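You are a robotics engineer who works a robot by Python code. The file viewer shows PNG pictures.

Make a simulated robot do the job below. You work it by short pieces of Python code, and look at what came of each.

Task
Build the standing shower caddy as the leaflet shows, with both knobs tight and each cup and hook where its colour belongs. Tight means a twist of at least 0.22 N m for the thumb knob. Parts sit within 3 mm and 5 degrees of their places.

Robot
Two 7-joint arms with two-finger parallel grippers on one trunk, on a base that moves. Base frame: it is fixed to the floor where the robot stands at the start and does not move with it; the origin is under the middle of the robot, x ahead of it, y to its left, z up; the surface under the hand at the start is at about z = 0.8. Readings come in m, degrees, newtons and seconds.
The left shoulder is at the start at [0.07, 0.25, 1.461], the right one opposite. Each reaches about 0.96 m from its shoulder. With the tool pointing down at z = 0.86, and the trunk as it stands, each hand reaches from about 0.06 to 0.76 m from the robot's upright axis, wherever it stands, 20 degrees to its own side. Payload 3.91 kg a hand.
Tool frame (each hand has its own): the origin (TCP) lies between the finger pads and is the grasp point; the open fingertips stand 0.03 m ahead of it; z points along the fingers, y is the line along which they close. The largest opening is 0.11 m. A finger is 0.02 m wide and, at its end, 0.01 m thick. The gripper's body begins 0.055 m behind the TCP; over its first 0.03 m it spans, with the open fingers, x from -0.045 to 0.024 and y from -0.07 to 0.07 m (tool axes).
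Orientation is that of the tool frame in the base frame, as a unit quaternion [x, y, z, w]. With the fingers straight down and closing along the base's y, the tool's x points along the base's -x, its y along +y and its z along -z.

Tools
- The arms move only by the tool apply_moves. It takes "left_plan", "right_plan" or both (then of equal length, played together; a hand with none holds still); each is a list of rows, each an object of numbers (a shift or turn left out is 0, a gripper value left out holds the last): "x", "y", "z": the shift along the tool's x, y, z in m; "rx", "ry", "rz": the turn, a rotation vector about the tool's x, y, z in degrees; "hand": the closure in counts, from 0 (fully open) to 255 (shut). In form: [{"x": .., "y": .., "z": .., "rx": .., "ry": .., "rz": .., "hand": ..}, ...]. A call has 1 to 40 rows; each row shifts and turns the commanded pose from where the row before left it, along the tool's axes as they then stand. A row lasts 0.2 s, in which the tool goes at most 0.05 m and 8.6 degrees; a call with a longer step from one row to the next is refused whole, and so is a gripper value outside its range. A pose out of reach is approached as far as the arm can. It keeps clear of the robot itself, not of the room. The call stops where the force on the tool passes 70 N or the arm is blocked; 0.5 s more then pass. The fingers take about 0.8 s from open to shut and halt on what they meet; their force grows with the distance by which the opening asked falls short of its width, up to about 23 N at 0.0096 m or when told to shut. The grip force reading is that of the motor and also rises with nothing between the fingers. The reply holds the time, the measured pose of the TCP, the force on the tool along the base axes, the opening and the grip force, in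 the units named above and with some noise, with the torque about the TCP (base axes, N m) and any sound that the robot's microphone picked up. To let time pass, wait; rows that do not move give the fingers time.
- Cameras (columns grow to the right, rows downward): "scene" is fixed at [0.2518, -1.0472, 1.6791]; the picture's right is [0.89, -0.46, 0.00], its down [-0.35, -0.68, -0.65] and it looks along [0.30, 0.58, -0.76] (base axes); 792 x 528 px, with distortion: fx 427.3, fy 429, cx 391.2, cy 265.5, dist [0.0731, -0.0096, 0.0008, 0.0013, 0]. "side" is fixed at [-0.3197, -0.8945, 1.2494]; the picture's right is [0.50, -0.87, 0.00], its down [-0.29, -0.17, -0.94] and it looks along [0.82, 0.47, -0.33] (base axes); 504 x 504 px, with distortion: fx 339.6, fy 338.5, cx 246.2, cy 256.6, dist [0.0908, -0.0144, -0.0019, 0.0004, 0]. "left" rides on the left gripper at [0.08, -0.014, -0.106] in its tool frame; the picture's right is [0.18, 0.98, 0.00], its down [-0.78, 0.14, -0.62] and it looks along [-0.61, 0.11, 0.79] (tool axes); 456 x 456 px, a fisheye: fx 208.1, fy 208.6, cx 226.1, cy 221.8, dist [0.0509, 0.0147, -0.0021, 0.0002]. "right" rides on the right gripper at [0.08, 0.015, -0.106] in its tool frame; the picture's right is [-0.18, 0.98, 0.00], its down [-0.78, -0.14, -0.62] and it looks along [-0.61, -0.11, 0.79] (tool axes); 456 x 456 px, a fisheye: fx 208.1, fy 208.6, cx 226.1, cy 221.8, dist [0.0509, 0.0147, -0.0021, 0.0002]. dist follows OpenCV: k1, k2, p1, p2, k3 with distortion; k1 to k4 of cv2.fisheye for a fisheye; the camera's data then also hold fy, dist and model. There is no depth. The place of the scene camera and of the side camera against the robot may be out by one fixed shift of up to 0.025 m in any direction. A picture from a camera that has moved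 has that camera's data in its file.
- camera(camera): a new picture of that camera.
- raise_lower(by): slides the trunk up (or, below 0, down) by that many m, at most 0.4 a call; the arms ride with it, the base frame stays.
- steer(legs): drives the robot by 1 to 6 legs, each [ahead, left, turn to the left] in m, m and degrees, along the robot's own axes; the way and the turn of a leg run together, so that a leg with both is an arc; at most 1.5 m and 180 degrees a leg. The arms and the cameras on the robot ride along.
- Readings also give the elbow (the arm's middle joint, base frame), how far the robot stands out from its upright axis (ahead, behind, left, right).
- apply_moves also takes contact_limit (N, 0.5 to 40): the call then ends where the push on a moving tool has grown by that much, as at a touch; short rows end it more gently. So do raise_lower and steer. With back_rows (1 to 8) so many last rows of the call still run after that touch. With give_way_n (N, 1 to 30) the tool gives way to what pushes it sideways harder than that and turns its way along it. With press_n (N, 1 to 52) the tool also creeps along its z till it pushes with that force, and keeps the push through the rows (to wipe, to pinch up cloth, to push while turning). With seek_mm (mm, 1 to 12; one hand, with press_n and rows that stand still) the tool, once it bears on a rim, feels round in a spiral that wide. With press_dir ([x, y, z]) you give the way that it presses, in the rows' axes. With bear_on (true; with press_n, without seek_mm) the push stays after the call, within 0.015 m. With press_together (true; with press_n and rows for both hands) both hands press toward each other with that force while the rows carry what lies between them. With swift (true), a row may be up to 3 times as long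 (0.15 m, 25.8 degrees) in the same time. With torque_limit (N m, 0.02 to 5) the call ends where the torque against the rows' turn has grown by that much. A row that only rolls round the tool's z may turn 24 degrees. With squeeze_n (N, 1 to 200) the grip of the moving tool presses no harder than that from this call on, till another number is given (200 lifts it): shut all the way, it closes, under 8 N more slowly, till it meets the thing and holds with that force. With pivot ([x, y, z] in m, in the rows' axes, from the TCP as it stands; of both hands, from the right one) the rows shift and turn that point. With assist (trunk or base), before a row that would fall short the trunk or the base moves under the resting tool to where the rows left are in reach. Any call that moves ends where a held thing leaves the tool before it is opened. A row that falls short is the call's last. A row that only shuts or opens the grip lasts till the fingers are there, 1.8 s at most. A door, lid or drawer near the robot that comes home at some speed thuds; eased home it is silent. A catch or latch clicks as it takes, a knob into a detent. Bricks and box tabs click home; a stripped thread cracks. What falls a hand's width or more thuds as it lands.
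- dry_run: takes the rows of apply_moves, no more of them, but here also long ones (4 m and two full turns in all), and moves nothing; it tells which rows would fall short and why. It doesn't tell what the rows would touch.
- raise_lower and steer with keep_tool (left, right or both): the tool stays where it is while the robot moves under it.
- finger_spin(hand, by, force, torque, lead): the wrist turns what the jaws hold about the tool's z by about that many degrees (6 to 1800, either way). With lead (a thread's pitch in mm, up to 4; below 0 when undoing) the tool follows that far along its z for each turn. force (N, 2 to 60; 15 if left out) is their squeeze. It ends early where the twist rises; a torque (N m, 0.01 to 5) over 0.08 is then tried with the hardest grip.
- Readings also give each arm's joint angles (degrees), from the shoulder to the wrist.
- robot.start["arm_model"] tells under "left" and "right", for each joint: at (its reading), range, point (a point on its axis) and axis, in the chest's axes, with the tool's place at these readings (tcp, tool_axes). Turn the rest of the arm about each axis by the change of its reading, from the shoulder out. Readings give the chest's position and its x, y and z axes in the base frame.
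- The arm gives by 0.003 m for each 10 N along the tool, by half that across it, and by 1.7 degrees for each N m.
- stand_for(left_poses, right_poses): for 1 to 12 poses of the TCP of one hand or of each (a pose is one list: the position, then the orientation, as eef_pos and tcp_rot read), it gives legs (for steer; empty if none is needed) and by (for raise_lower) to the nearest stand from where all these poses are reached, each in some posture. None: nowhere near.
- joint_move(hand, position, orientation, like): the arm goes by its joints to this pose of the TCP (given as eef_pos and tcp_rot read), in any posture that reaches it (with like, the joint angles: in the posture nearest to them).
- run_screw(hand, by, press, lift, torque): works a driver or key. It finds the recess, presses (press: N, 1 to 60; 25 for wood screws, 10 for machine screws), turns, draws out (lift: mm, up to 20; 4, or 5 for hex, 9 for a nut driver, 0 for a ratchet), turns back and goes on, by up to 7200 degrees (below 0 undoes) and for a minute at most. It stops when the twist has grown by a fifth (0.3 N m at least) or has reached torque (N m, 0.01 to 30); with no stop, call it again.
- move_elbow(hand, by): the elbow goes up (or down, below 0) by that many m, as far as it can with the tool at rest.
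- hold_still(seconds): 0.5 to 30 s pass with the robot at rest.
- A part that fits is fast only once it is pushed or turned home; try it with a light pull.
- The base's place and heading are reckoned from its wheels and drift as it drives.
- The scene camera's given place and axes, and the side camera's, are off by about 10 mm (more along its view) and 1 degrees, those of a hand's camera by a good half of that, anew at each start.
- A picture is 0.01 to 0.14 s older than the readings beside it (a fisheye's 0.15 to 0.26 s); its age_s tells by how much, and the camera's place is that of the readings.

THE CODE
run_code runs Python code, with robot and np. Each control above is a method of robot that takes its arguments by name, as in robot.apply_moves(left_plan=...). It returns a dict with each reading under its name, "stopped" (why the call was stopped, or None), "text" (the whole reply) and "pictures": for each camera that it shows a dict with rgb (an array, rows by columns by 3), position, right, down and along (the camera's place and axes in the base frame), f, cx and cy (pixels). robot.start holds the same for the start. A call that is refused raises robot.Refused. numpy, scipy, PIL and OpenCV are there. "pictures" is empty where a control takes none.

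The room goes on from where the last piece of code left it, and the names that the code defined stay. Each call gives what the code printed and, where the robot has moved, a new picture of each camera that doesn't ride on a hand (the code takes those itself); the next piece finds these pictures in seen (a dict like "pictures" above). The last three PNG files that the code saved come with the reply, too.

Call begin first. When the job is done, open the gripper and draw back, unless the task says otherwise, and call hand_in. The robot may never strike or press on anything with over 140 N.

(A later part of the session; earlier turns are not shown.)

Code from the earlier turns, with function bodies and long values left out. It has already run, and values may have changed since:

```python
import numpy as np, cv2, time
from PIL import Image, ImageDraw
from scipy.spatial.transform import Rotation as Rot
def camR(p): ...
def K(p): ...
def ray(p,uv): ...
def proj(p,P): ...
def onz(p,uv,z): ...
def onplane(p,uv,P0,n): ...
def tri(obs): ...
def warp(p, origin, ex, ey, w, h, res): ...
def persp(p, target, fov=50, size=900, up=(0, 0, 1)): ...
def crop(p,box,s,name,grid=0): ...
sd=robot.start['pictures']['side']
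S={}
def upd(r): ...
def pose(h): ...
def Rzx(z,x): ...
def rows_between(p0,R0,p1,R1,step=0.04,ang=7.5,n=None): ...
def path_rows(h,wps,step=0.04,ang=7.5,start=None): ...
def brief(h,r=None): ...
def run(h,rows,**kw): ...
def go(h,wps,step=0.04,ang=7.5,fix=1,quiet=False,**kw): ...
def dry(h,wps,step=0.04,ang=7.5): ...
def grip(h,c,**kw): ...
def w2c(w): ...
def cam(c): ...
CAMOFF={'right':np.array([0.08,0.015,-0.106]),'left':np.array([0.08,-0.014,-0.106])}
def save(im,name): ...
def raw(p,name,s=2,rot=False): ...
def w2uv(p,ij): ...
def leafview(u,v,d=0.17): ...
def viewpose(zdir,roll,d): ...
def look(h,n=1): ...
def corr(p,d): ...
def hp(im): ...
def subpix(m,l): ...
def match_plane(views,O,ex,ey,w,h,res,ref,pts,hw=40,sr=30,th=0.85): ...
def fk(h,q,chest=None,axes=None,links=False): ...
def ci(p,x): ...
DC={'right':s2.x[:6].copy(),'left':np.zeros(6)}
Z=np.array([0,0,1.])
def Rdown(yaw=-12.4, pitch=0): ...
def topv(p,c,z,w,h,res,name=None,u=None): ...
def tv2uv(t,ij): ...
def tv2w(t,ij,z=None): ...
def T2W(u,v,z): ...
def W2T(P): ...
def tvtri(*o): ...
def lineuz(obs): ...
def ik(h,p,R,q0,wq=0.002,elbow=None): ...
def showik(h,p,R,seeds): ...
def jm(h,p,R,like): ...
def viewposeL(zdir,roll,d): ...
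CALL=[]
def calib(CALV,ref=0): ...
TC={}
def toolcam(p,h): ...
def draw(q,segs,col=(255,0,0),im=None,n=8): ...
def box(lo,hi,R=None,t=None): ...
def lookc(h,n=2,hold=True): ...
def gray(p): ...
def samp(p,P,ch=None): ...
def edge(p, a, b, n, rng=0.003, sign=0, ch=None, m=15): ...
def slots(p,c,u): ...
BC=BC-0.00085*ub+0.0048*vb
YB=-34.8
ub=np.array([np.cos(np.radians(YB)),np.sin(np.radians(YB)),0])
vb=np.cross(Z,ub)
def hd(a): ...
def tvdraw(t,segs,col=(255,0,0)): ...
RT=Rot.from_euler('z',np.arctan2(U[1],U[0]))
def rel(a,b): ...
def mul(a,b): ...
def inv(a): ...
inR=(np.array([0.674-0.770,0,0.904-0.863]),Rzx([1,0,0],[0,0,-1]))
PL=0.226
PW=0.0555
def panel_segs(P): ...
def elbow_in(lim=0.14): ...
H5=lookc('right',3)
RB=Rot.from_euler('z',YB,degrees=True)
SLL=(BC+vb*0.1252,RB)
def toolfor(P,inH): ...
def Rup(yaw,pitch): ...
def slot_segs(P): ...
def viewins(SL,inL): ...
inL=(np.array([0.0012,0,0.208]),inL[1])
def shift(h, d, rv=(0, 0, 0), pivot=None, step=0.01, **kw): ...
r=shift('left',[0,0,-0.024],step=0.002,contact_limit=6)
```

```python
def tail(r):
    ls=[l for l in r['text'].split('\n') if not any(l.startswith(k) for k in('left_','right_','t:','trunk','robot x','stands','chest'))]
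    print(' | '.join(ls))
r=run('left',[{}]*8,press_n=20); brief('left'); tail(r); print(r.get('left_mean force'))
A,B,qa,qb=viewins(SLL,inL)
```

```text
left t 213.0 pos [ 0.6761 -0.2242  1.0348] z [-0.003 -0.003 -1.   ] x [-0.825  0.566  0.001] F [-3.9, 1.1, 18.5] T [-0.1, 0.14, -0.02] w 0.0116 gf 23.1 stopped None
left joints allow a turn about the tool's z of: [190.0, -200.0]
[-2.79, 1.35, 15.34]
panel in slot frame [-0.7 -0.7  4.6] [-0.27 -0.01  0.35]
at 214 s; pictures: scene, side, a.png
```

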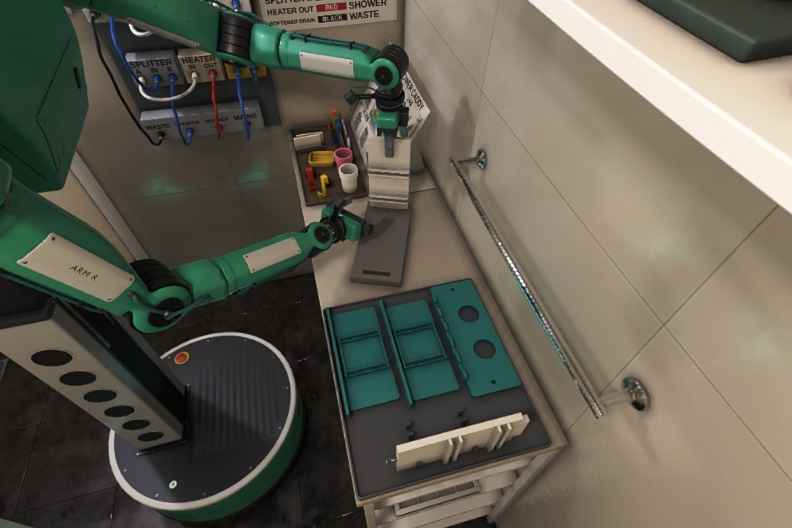

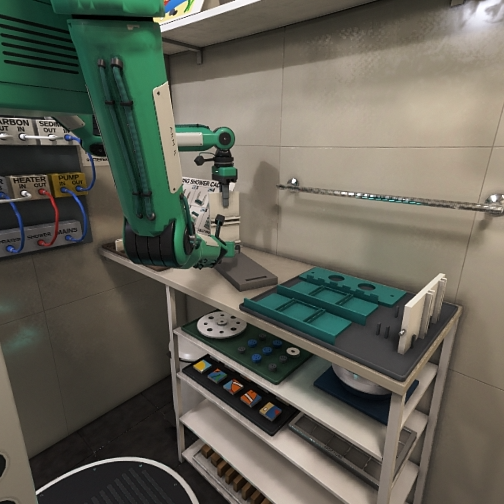

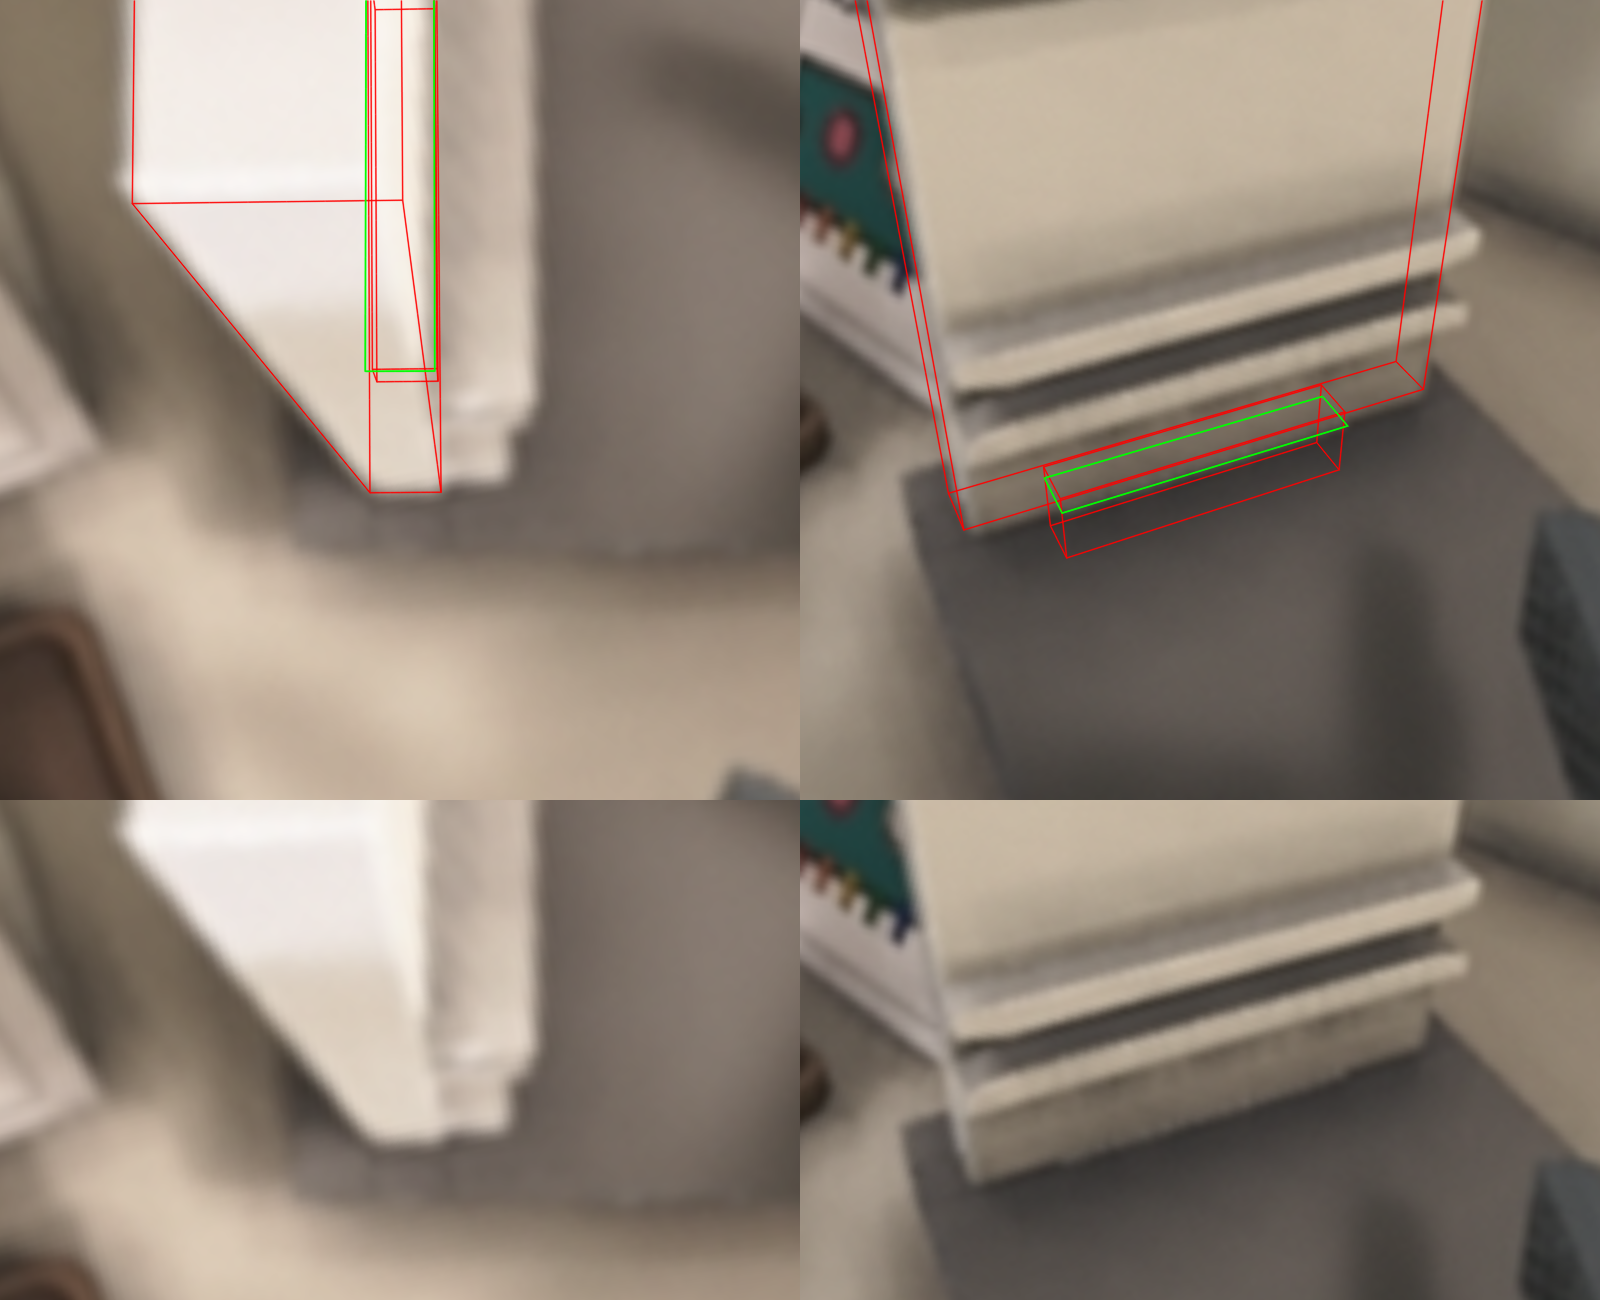

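```python
Rr=Rdown(YB+50,72); cp=SLL[0]-hd(YB+50)*0.235+Z*0.035
tp_=cp-Rr.apply(CAMOFF['right']); print(W2T(cp),W2T(tp_))
w=[(T2W(0.50,-0.24,1.0),Rup(YB+60,30)),(T2W(0.50,-0.24,1.02),Rdown(YB+50,0)*Rot.from_euler('z',-90,degrees=True)),(T2W(0.52,-0.22,1.0),Rdown(YB+50,40)),(tp_,Rr)]
dry('right',w)
q=np.array(S['right_joint angles'])
rows,_,_=path_rows('right',w); p_,R_=pose('right')
for i,rw in enumerate(rows):
    p_=p_+R_.apply([rw['x'],rw['y'],rw['z']]); R_=R_*Rot.from_rotvec(np.radians([rw['rx'],rw['ry'],rw['rz']]))
    q,e=ik('right',p_,R_,q,0.02)
    if i%4==0: print(q.round(0),round(e,1),W2T(fk('right',q,links=True))[[3,5]].round(2).tolist())
print(W2T(fk('left',S['left_joint angles'],links=True))[[3,5]])
```

```text
[ 0.4995 -0.1823  0.858 ] [ 0.6177 -0.1374  0.9013]
right hand would fall short: row 2, 3, 4, 5, 6, 7, 8 (row 2: joint 5 at its end (1 is at the shoulder); short by 0.005 m and 28.0 degrees; another posture of the arm reaches the last pose; with assist the robot looks for a place from which the rows are in reach)
[ 12.   2. -49.  69. 140.   7.  53.] 0.0 [[0.2, -0.53, 1.07], [0.45, -0.28, 0.97]]
[ 24.  27. -75. 107. 163.  43.  57.] 0.0 [[0.25, -0.69, 1.13], [0.37, -0.34, 1.09]]
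[-11. -11. -29. 108. 163.  56.  17.] 1.8 [[0.04, -0.45, 1.07], [0.37, -0.29, 1.14]]
[ -9. -22. -25. 105. 151.  75.  37.] 0.0 [[0.06, -0.37, 1.09], [0.4, -0.26, 1.17]]
[  1. -22. -26. 100. 154.  97.  64.] 0.0 [[0.13, -0.37, 1.09], [0.46, -0.24, 1.2]]
[  7. -22. -22.  96. 163. 108.  89.] 4.4 [[0.16, -0.37, 1.1], [0.49, -0.25, 1.21]]
[  1. -22. -22. 100. 163.  94. 115.] 20.2 [[0.13, -0.37, 1.09], [0.46, -0.26, 1.2]]
[ -5. -22. -22. 103. 163.  79. 141.] 20.7 [[0.09, -0.37, 1.09], [0.43, -0.27, 1.17]]
[ -9. -22. -22. 103. 163.  62. 167.] 5.7 [[0.06, -0.37, 1.09], [0.41, -0.27, 1.15]]
[ -1. -22. -18.  71. 163.  13. 171.] 12.2 [[0.11, -0.37, 1.09], [0.44, -0.22, 1.0]]
[[ 0.3905  0.1238  1.2315]
 [ 0.7058 -0.0708  1.2271]]
at 214 s; pictures: scene, side
```

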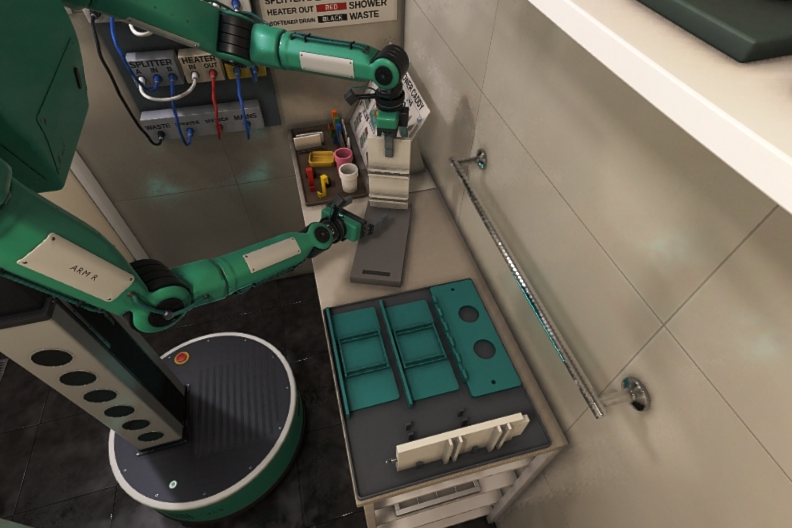

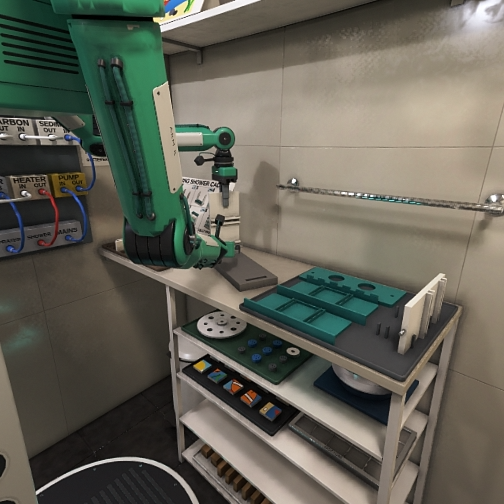

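```python
Ra=Rup(YB+62,12); pa=T2W(0.57,-0.19,0.96)
Rr=Ra*Rot.from_euler('z',180,degrees=True); cp=SLL[0]-hd(YB+62)*0.22+Z*0.04
tp_=cp-Rr.apply(CAMOFF['right']); print(W2T(cp),W2T(tp_))
w=[(pa,Ra),(pa,Ra*Rot.from_euler('z',-90,degrees=True)),(pa,Rr),(tp_,Rr)]
r=dry('right',w)
if 'every row' in r['text']:
    go('right',w,step=0.025); print(S['right_joint angles'])
    B=lookc('right',4); qb=persp(B,SLL[0]+Z*0.01,40,1300); save(qb['rgb'][350:950],'a.png')
```

```text
[ 0.5383 -0.2136  0.863 ] [ 0.6406 -0.1485  0.9192]
every row is in reach
right t 221.9 pos [ 0.5926 -0.2825  0.9206] z [ 0.871  0.445 -0.207] x [-0.184 -0.095 -0.978] F [-0.1, 0.1, 0.6] T [-0.04, -0.03, 0.02] w 0.1101 gf 0.1 stopped None
[42.3, 5.8, -98.0, 59.5, 111.2, 33.1, -50.1]
at 222 s; pictures: scene, side, a.png
```

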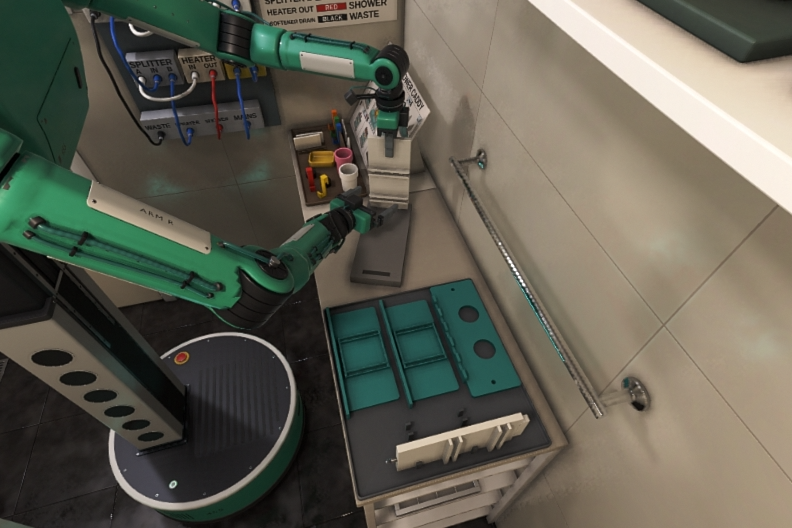

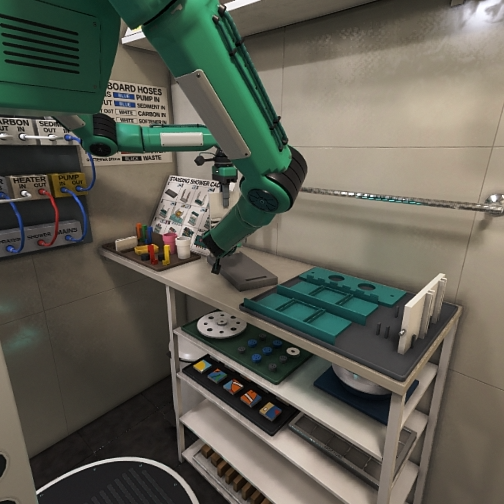

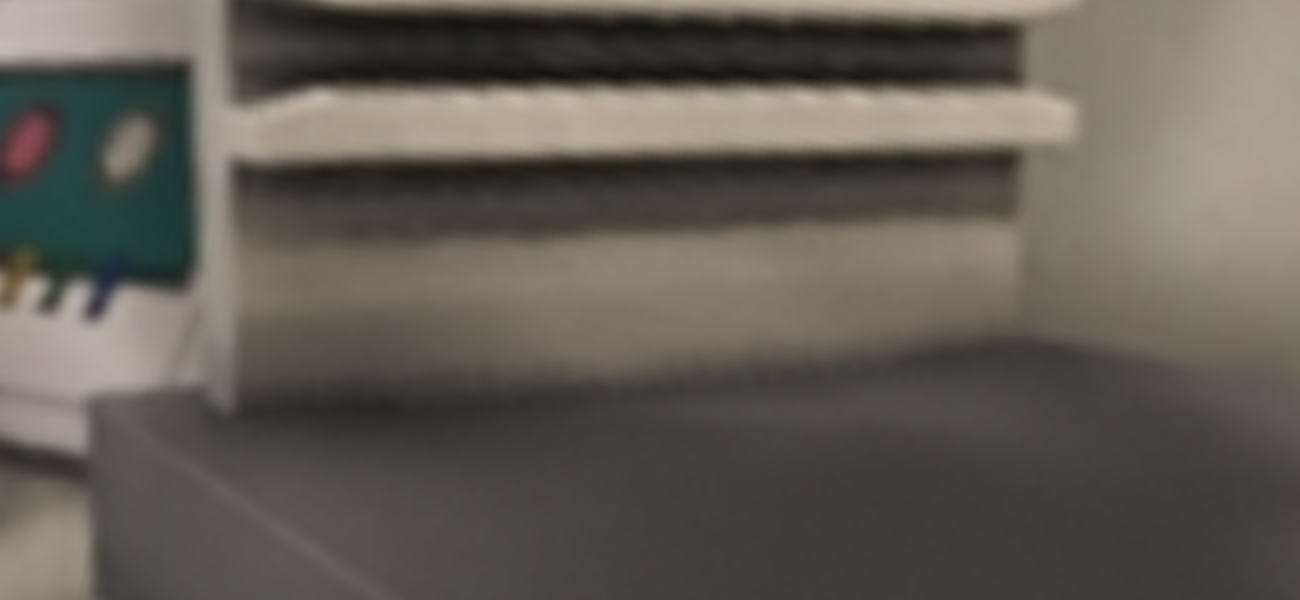

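```python
def base_segs(C): return box([-0.065,-0.145,-0.022],[0.065,0.145,0],C[1],C[0])
def rail_segs(P,zs=(0.031,0.037,0.045,0.051)): return [(P[0]+P[1].apply([-0.045,-0.016,z]),P[0]+P[1].apply([0.045,-0.016,z])) for z in zs]
im1=draw(qb,panel_segs(SLL)[:12]+base_segs((BC,RB))+rail_segs(SLL))
z0=pose('left')[0][2]
r=shift('left',[0,0,0.005],step=0.001,contact_limit=5); brief('left')
r=upd(robot.hold_still(seconds=0.5)); print(r['left_mean force'],pose('left')[0][2]-z0)
B2_=lookc('right',3); q2_=persp(B2_,SLL[0]+Z*0.01,40,1300)
save(np.vstack([im1[300:950],q2_['rgb'][350:950]]),'a.png')
```

```text
STOPPED: stopped in row 2 (left hand): the force on the tool changed by as much as was asked; the commanded pose now lies on the row's line, as far along as the tool got
left t 223.3 pos [ 0.6767 -0.224   1.0366] z [-0.007 -0.002 -1.   ] x [-0.824  0.567  0.005] F [0.4, -1.0, -2.1] T [-0.15, 0.1, -0.04] w 0.0116 gf 22.7 stopped stopped in row 2 (left hand): the force on the tool changed by as much as was asked; the commanded pose now lies on the row's line, as far along as the tool got
[-0.74, -1.05, -2.44] 0.00039999999999995595
at 224 s; pictures: scene, side, a.png
```

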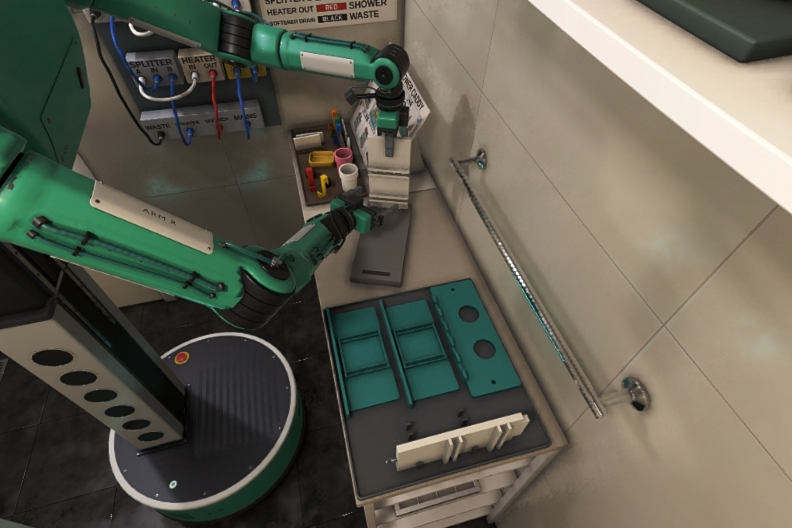

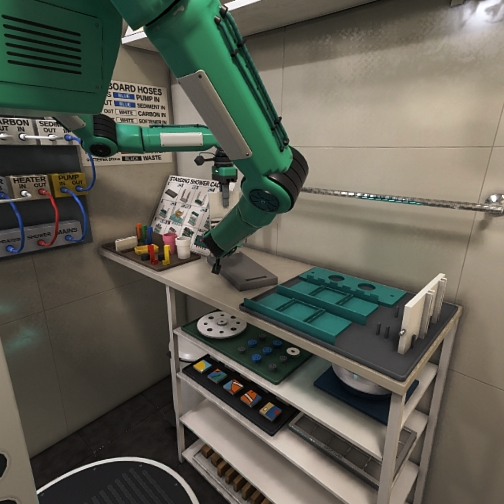

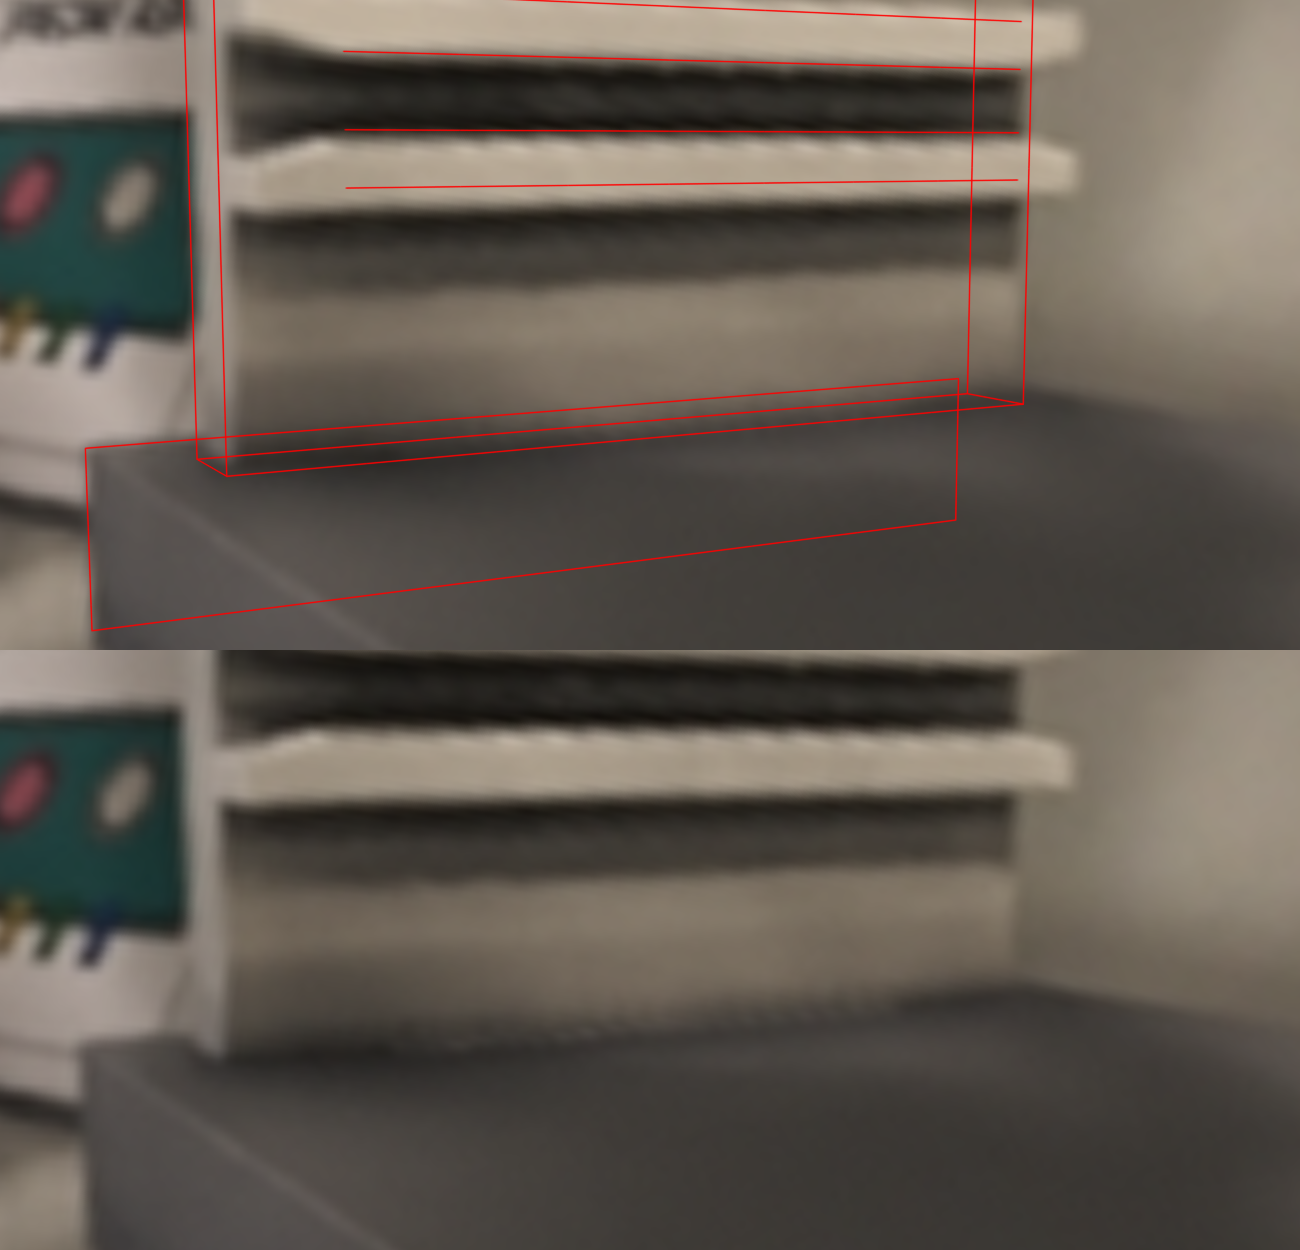

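```python
r=shift('left',[0,0,0.003],step=0.001,contact_limit=6); brief('left')
r=upd(robot.hold_still(seconds=0.5)); print(r['left_mean force'],pose('left')[0][2]-z0)
B3_=lookc('right',3); q3_=persp(B3_,SLL[0]+Z*0.01,40,1300)
r=run('left',[{}]*15,press_n=32); brief('left'); tail(r); print(r.get('left_mean force'))
B4_=lookc('right',3); q4_=persp(B4_,SLL[0]+Z*0.01,40,1300)
save(np.vstack([qb['rgb'][450:850],q3_['rgb'][450:850],q4_['rgb'][450:850]]),'a.png')
```

```text
left t 225.9 pos [ 0.6767 -0.223   1.0382] z [-0.006 -0.005 -1.   ] x [-0.824  0.567  0.002] F [-0.6, -0.8, -1.5] T [-0.21, 0.14, -0.03] w 0.0116 gf 23.3 stopped None
[-1.18, -0.8, -2.02] 0.0017000000000000348
left t 230.1 pos [ 0.6764 -0.2241  1.0346] z [ 0.005 -0.006 -1.   ] x [-0.824  0.567 -0.007] F [-6.8, 2.8, 29.0] T [-0.12, 0.2, -0.01] w 0.0116 gf 23.1 stopped None
left joints allow a turn about the tool's z of: [190.0, -200.0]
[-5.93, 2.39, 25.15]
at 231 s; pictures: scene, side, a.png
```

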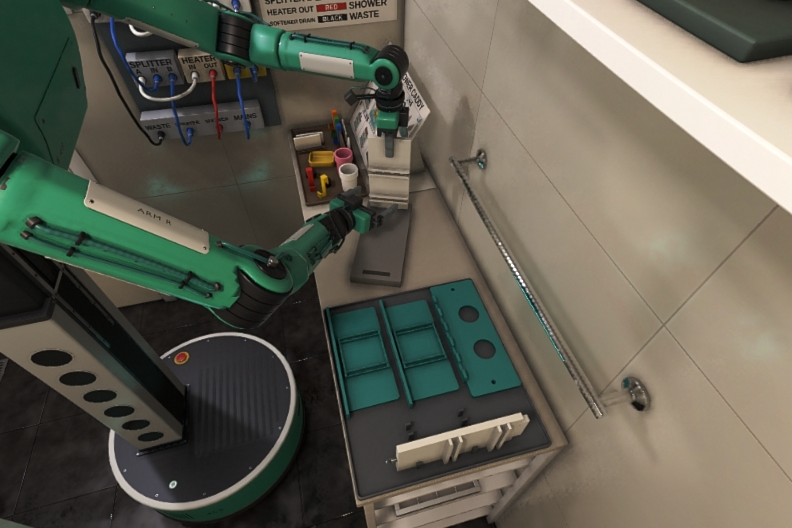

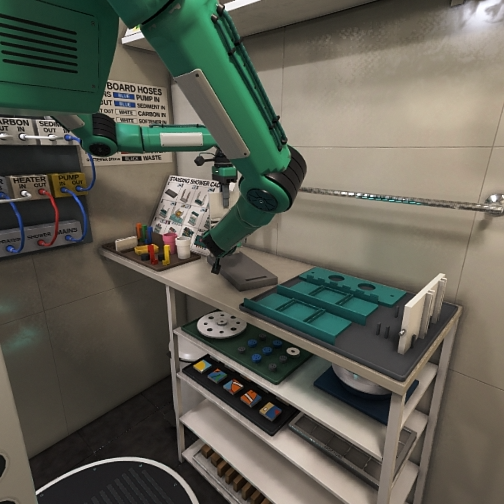

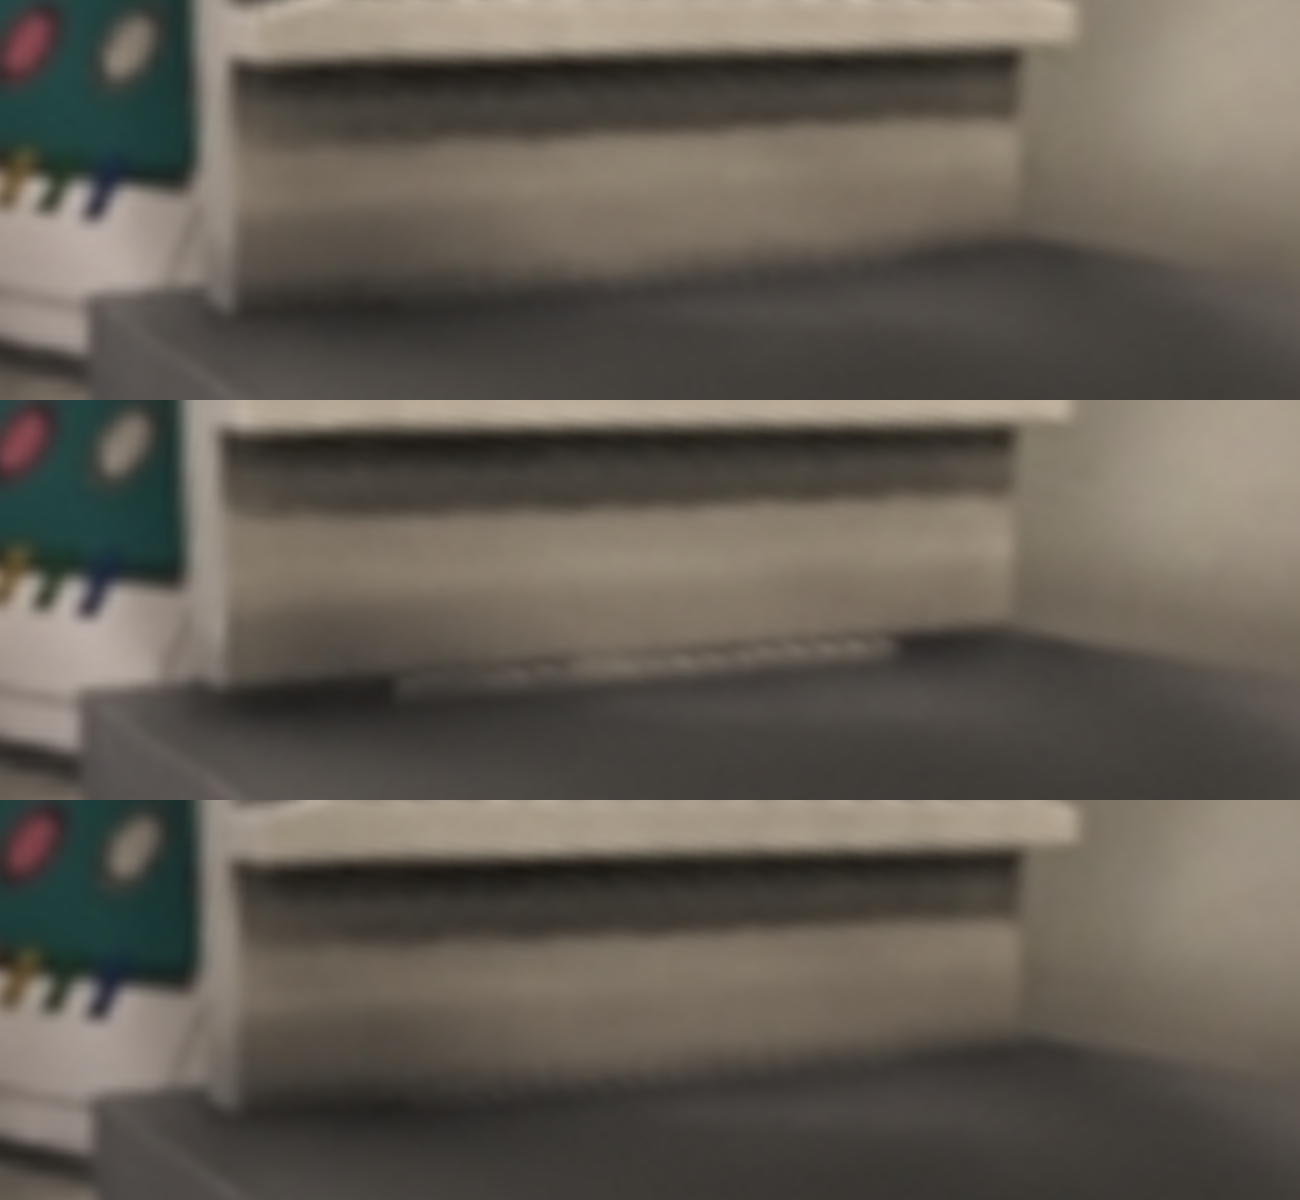

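```python
r=upd(robot.hold_still(seconds=0.5)); print(r['left_mean force'])
shift('left',[0,0,0.001]); r=upd(robot.hold_still(seconds=0.5)); print(r['left_mean force'])
grip('left',w2c(0.05))
shift('left',[0,0,0.085],step=0.02); brief('left')
A=lookc('left',3)
t=topv(A,SLL[0],0.824+PL,0.1,0.16,1/5000,u=ub)
save(tvdraw(t,box([-PW,-0.006,PL+0.001],[PW,0.006,PL+0.001],RB,SLL[0])),'a.png')
```

```text
[-6.89, 2.97, 28.62]
[-5.88, 1.99, 27.69]
left t 235.7 pos [ 0.6761 -0.2242  1.1049] z [-0.001 -0.004 -1.   ] x [-0.824  0.567 -0.001] F [0.0, 0.1, -0.3] T [-0.03, 0.0, 0.0] w 0.0498 gf 0.1 stopped None
at 236 s; pictures: scene, side, a.png
```

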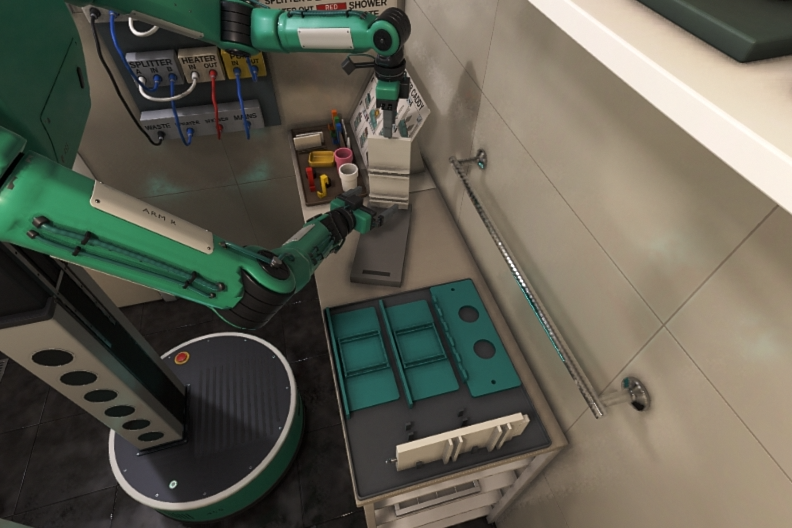

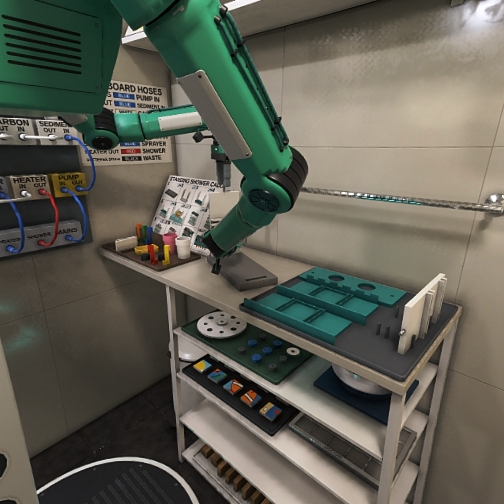

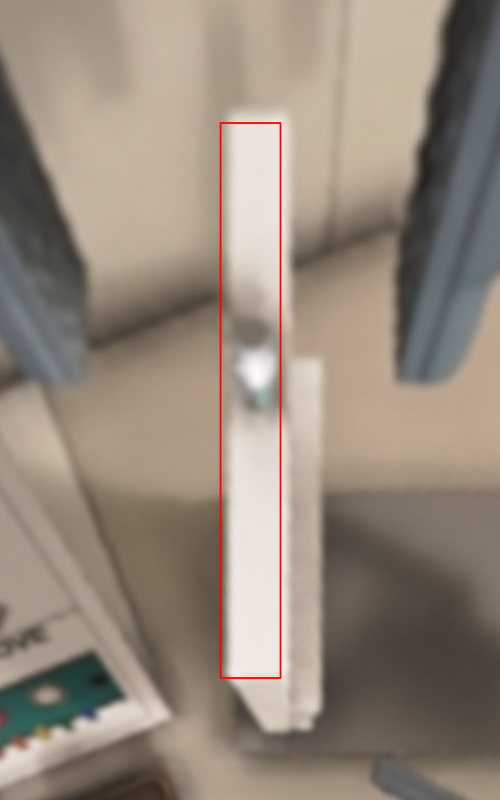

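```python
go('left',[(pose('left')[0]+Z*0.03,None),(T2W(0.58,-0.02,1.14),Rdown(YB))],fix=0); print(S['left_joint angles'],W2T(S['left_elbow']))
go('right',[(T2W(0.54,-0.24,0.99),None),(T2W(0.53,-0.48,1.06),Rdown(10,45))],fix=0); print(S['right_joint angles'])
jm('right',T2W(0.58,-0.70,1.08),Rdown(),[28,46,-45,95,57,-85,17])
SLR=(BC-vb*0.1252+Z*0.001,RB*Rot.from_euler('z',180,degrees=True))
tg=toolfor((SLR[0]+Z*0.035,SLR[1]),inR); print(W2T(tg[0]),tg[1].as_matrix())
w=[(T2W(0.56,-0.55,1.08),Rdown()),(T2W(0.54,-0.45,1.06),Rup(30,30)),(T2W(0.53,-0.36,1.02),Rup(10,0)),(tg[0]+Z*0.04,tg[1]),(tg[0]-Z*0.035,tg[1])]
dry('right',w)
def simpath(h,w,every=4):
    q=np.array(S[h+'_joint angles']); rows,_,_=path_rows(h,w); p_,R_=pose(h)
    for i,rw in enumerate(rows):
        p_=p_+R_.apply([rw['x'],rw['y'],rw['z']]); R_=R_*Rot.from_rotvec(np.radians([rw['rx'],rw['ry'],rw['rz']]))
        q,e=ik(h,p_,R_,q,0.02)
        if i%every==0 or i==len(rows)-1: print(q.round(0),round(e,1),W2T(fk(h,q,links=True))[[3,5]].round(2).tolist())
simpath('right',w)
```

```text
left t 237.8 pos [ 0.5643 -0.1438  1.1417] z [ 0.003  0.003 -1.   ] x [-0.823  0.569 -0.001] F [-0.6, -0.4, 0.1] T [-0.01, -0.02, -0.03] w 0.0498 gf 0.0 stopped None
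[45.3, 44.3, -49.8, 107.0, 61.6, -102.9, 26.0] [0.3184 0.2368 1.2564]
right t 242.0 pos [ 0.4112 -0.5831  1.0606] z [ 0.696  0.117 -0.708] x [-0.697 -0.122 -0.706] F [0.4, -1.0, -0.5] T [0.02, 0.0, -0.02] w 0.1101 gf 0.2 stopped None
[-9.4, 0.6, -0.2, 123.7, 16.5, -71.8, -20.9]
right t 245.4 pos [ 0.4161 -0.8075  1.0799] z [-0.002  0.002 -1.   ] x [-0.977  0.213  0.002] F [0.2, 0.2, 0.5] T [0.01, 0.01, 0.02] w 0.1101 gf 0.1 stopped None
[31.0, 55.0, -37.2, 97.4, 60.7, -92.8, 26.7] [ 0.2391 -0.8523  1.263 ]
[ 0.5745 -0.2893  0.955 ] [[ 0.     -0.5707  0.8211]
 [ 0.     -0.8211 -0.5707]
 [ 1.      0.      0.    ]]
every row is in reach
[ 32.  52. -39. 100.  59. -95.  31.] 0.0 [[0.25, -0.84, 1.25], [0.58, -0.66, 1.27]]
[  32.   42.  -41.  105.   56. -100.   48.] 0.0 [[0.28, -0.79, 1.21], [0.56, -0.56, 1.27]]
[ 25.  39. -31. 104.  63. -95.  67.] 0.0 [[0.25, -0.77, 1.18], [0.56, -0.59, 1.26]]
[ 16.  36. -21. 105.  67. -86.  86.] 0.0 [[0.21, -0.76, 1.15], [0.54, -0.61, 1.23]]
[  6.  30. -12. 109.  65. -76. 105.] 0.0 [[0.16, -0.72, 1.11], [0.5, -0.61, 1.2]]
[ -3.  20.  -5. 113.  57. -66. 124.] 0.0 [[0.1, -0.66, 1.08], [0.45, -0.59, 1.17]]
[-12.   5.  -2. 115.  47. -50. 133.] 0.0 [[0.04, -0.56, 1.07], [0.4, -0.54, 1.13]]
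[-12.  13. -28. 102.  60.   9. 126.] 0.0 [[0.04, -0.61, 1.07], [0.35, -0.43, 1.02]]
[-13. -15. -20.  88.  54.  29. 110.] 0.0 [[0.03, -0.42, 1.08], [0.37, -0.29, 1.0]]
[ -1. -19. -21.  59.  53.  56. 119.] 0.0 [[0.12, -0.39, 1.08], [0.4, -0.22, 0.92]]
at 245 s; pictures: scene, side
```

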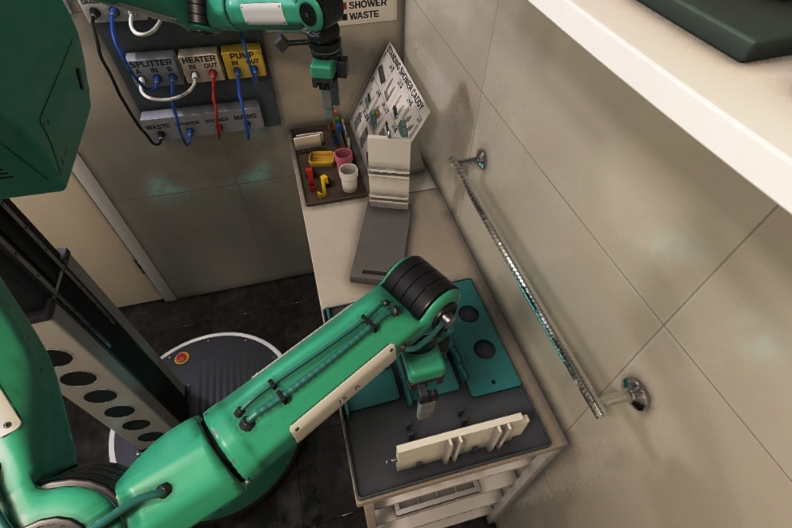

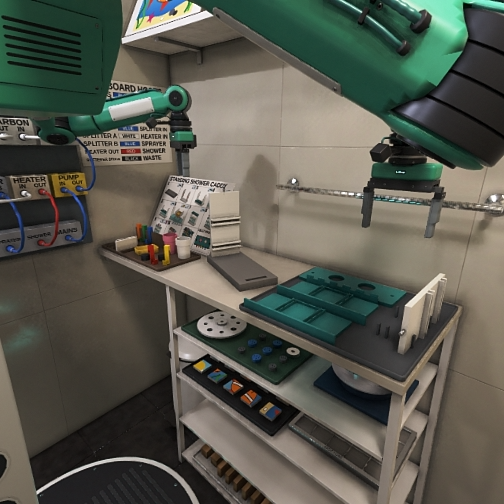

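```python
upd(robot.move_elbow(hand='left',by=-0.06)); print(S['left_joint angles'],W2T(S['left_elbow']))
go('left',[(T2W(0.52,-0.05,1.05),Rdown(YB))],fix=0); print(S['left_joint angles'],W2T(S['left_elbow']))
qa=persp(H5,T2W(0.3,0.35,1.1),45,700); qb=persp(corr(CALL[3],DC['left']),T2W(0.3,0.35,1.1),70,700) 
Lfirst=dict(TC['left']); im0=np.array(Image.open('left.png').resize((456,456),Image.LANCZOS))
Lfirst=corr(dict(rgb=im0,position=np.array([0.2344,0.1321,1.127]),right=np.array([-0.178,0.984,0.0009]),down=np.array([0.7772,0.1402,0.6134]),along=np.array([0.6035,0.1098,-0.7898]),f=208.1,fy=208.6,cx=226.1,cy=221.8,dist=TC['left']['dist'],model='fisheye'),DC['left'])
for n,a,b in [('blue mains',(198,245),(92,160)),('red',(290,150),(44,215)),('blue2',(283,59),(8,215))]:
    X,e=tri([(Lfirst,a),(sd,b)]); print(n,W2T(X),e)
print(W2T(ray(Lfirst,(365,195))),W2T(Lfirst['position']))
crop(sd,(0,60,200,280),4,'a.png')
```

```text
[35.8, 36.4, -34.9, 106.9, 51.9, -112.5, 19.3] [0.3047 0.1968 1.2018]
left t 247.6 pos [ 0.4965 -0.1602  1.0476] z [ 0.004  0.005 -1.   ] x [-0.823  0.569 -0.   ] F [-0.6, -0.4, -1.1] T [-0.01, 0.04, 0.02] w 0.0498 gf 0.2 stopped None
[31.4, 42.1, -50.0, 110.9, 50.2, -97.3, 28.7] [0.2707 0.2282 1.2042]
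blue mains [0.3178 0.1731 1.1197] [array([-102.4,  160.3]), array([-21. ,  19.2])]
red [0.2328 0.2276 1.0127] [array([-13.1,  12.9]), array([-3.9,  0.5])]
blue2 [0.169  0.2089 1.0244] [array([ 30.9, -30.7]), array([8.3, 0.8])]
[[ 0.1328  0.7052 -0.6965]] [0.2045 0.1867 1.1181]
at 248 s; pictures: scene, side, a.png
```

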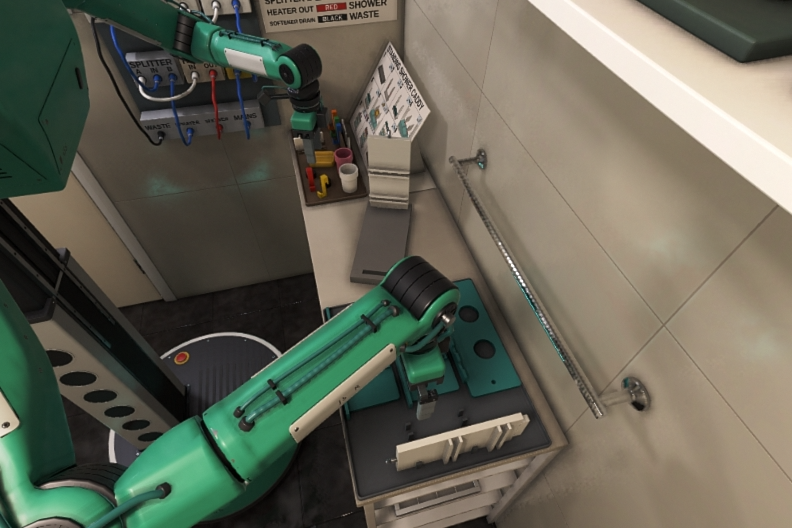

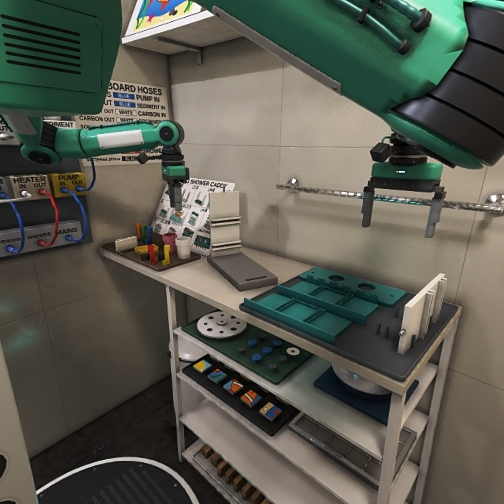

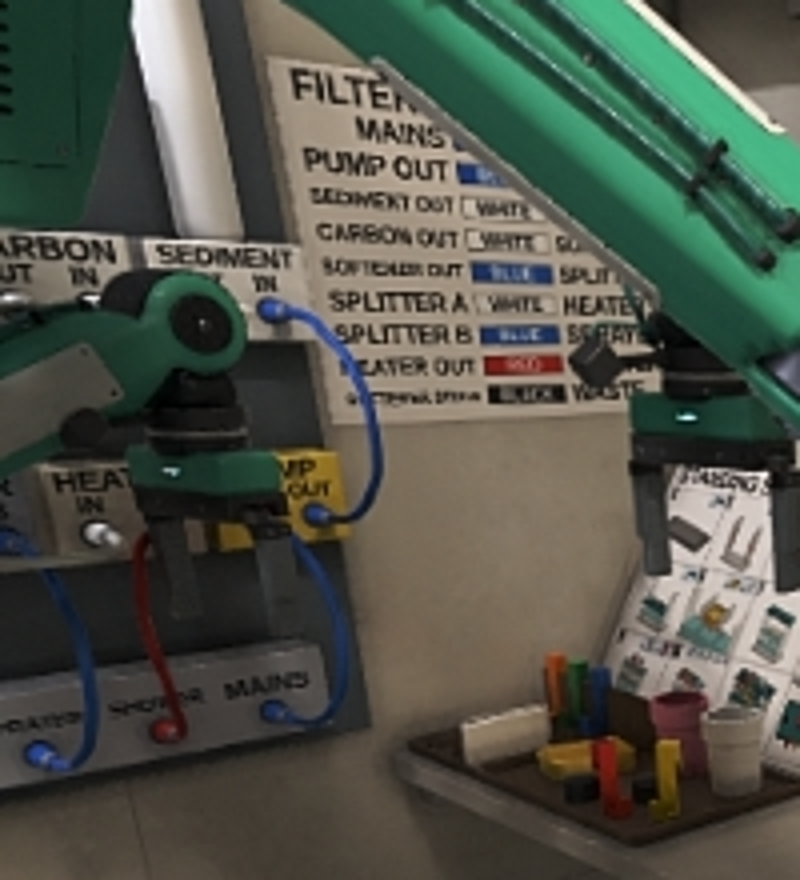

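```python
upd(robot.move_elbow(hand='left',by=-0.10)); print(S['left_joint angles'],W2T(S['left_elbow']))
go('left',[(T2W(0.54,-0.08,0.99),Rdown(YB-20,20))],fix=0); print(S['left_joint angles'],W2T(S['left_elbow']))
elbow_in(0.12)
grip('right',w2c(0.034))
gp=T2W(0.674,-0.7553,0.904)
go('right',[(gp+Z*0.06,Rdown())])
p=lookc('right')
t=topv(p,T2W(0.66,-0.7553,0),0.9185,0.12,0.26,1/3000)
save(tvdraw(t,box([0.5443,-0.7613,0.9185],[0.770,-0.7493,0.9185],RT)+box([0.664,-0.772,0.9185],[0.684,-0.738,0.9185],RT)),'a.png')
print(W2T(p['tp']))
```

```text
[14.8, 22.5, -22.1, 110.8, 28.6, -113.8, 7.6] [0.2124 0.1161 1.1073]
left t 250.7 pos [ 0.5115 -0.1915  0.9899] z [ 0.198 -0.277 -0.94 ] x [-0.544  0.767 -0.341] F [0.0, 0.3, -0.2] T [0.01, -0.02, -0.02] w 0.0498 gf 0.1 stopped None
[8.8, 28.1, -25.8, 108.0, 33.4, -82.3, -10.6] [0.1731 0.1511 1.1123]
elbow [0.1462 0.0707 1.077 ] [4.0, 15.3, -12.9, 108.1, 24.9, -89.6, -23.4]
right t 254.5 pos [ 0.4932 -0.8819  0.9641] z [-0.001 -0.006 -1.   ] x [-0.977  0.213 -0.001] F [-0.2, -0.4, 0.0] T [0.02, 0.0, 0.0] w 0.0334 gf 0.1 stopped None
[ 0.6716 -0.7551  0.9644]
at 255 s; pictures: scene, side, a.png
```

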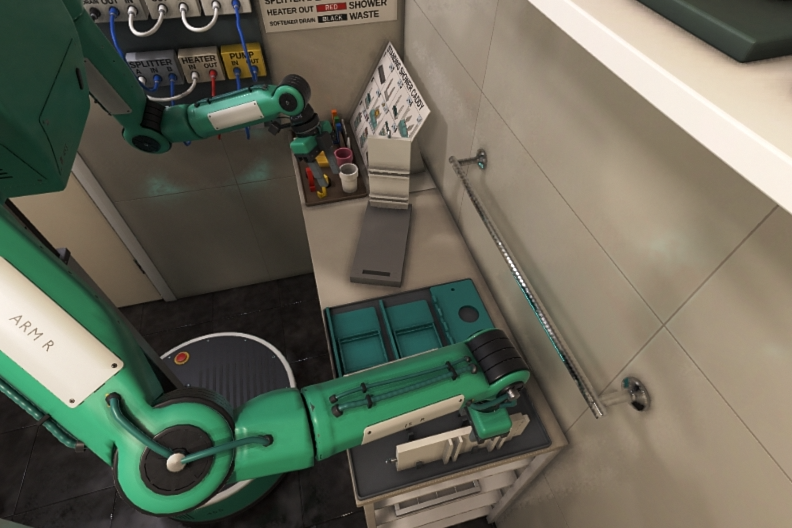

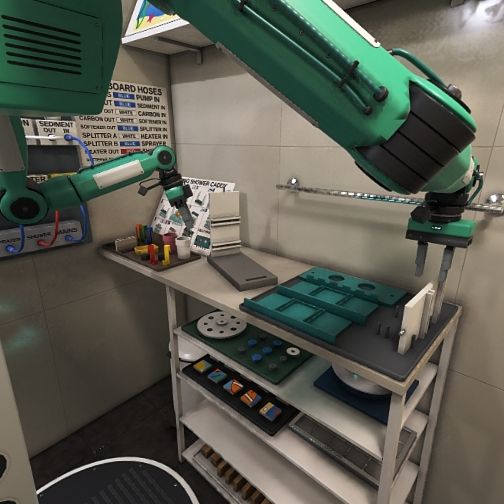

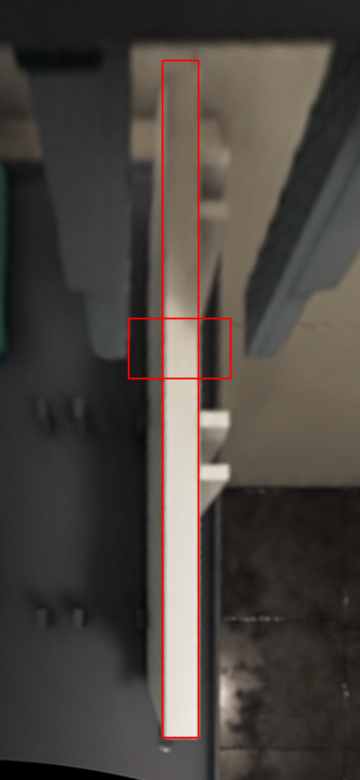

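```python
gp=T2W(0.675,-0.7556,0.894)
go('right',[(gp,Rdown())],step=0.01,contact_limit=8,fix=0)
r=grip('right',255); brief('right')
g=W2T(lookc('right')['tp']); print(g)
inR=(np.array([g[0]-0.770,0,g[2]-0.863]),Rzx([1,0,0],[0,0,-1]))
go('right',[(pose('right')[0]+Z*0.035,None)],step=0.01,fix=0,contact_limit=12)
assert 0.009<S['right_width']<0.014
tg=toolfor((SLR[0]+Z*0.035,SLR[1]),inR)
go('right',[(T2W(0.62,-0.72,1.04),Rdown()),(T2W(0.56,-0.55,1.08),Rdown()),(T2W(0.54,-0.45,1.06),Rup(30,30)),(T2W(0.53,-0.36,1.02),Rup(10,0))],step=0.03,ang=6,fix=0)
print(S['right_joint angles'],W2T(S['right_elbow']))
dry('right',[(tg[0]+Z*0.04,tg[1]),(tg[0]-Z*0.04,tg[1])])
```

```text
right t 258.3 pos [ 0.4979 -0.8825  0.8963] z [ 0.004  0.004 -1.   ] x [-0.977  0.213 -0.004] F [0.8, -0.4, -0.4] T [-0.02, -0.02, -0.02] w 0.0334 gf 0.0 stopped None
right t 258.8 pos [ 0.4965 -0.8836  0.8964] z [ 0.002  0.004 -1.   ] x [-0.976  0.219 -0.002] F [-0.7, -0.8, 0.4] T [-0.14, -0.31, 0.04] w 0.012 gf 23.1 stopped None
[ 0.6755 -0.7559  0.8966]
right t 261.1 pos [ 0.4973 -0.8834  0.9305] z [ 0.003  0.006 -1.   ] x [-0.975  0.221 -0.001] F [0.8, 0.4, -3.3] T [0.01, -0.07, -0.01] w 0.012 gf 23.2 stopped None
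right t 271.1 pos [ 0.4396 -0.465   1.0174] z [0.984 0.18  0.002] x [-0.003  0.005  1.   ] F [0.8, 0.1, -2.5] T [-0.05, 0.09, 0.02] w 0.012 gf 22.7 stopped None
[-9.4, 18.4, -34.1, 101.7, 73.1, 14.9, 116.9] [ 0.0527 -0.6439  1.0821]
every row is in reach
at 271 s; pictures: scene, side
```

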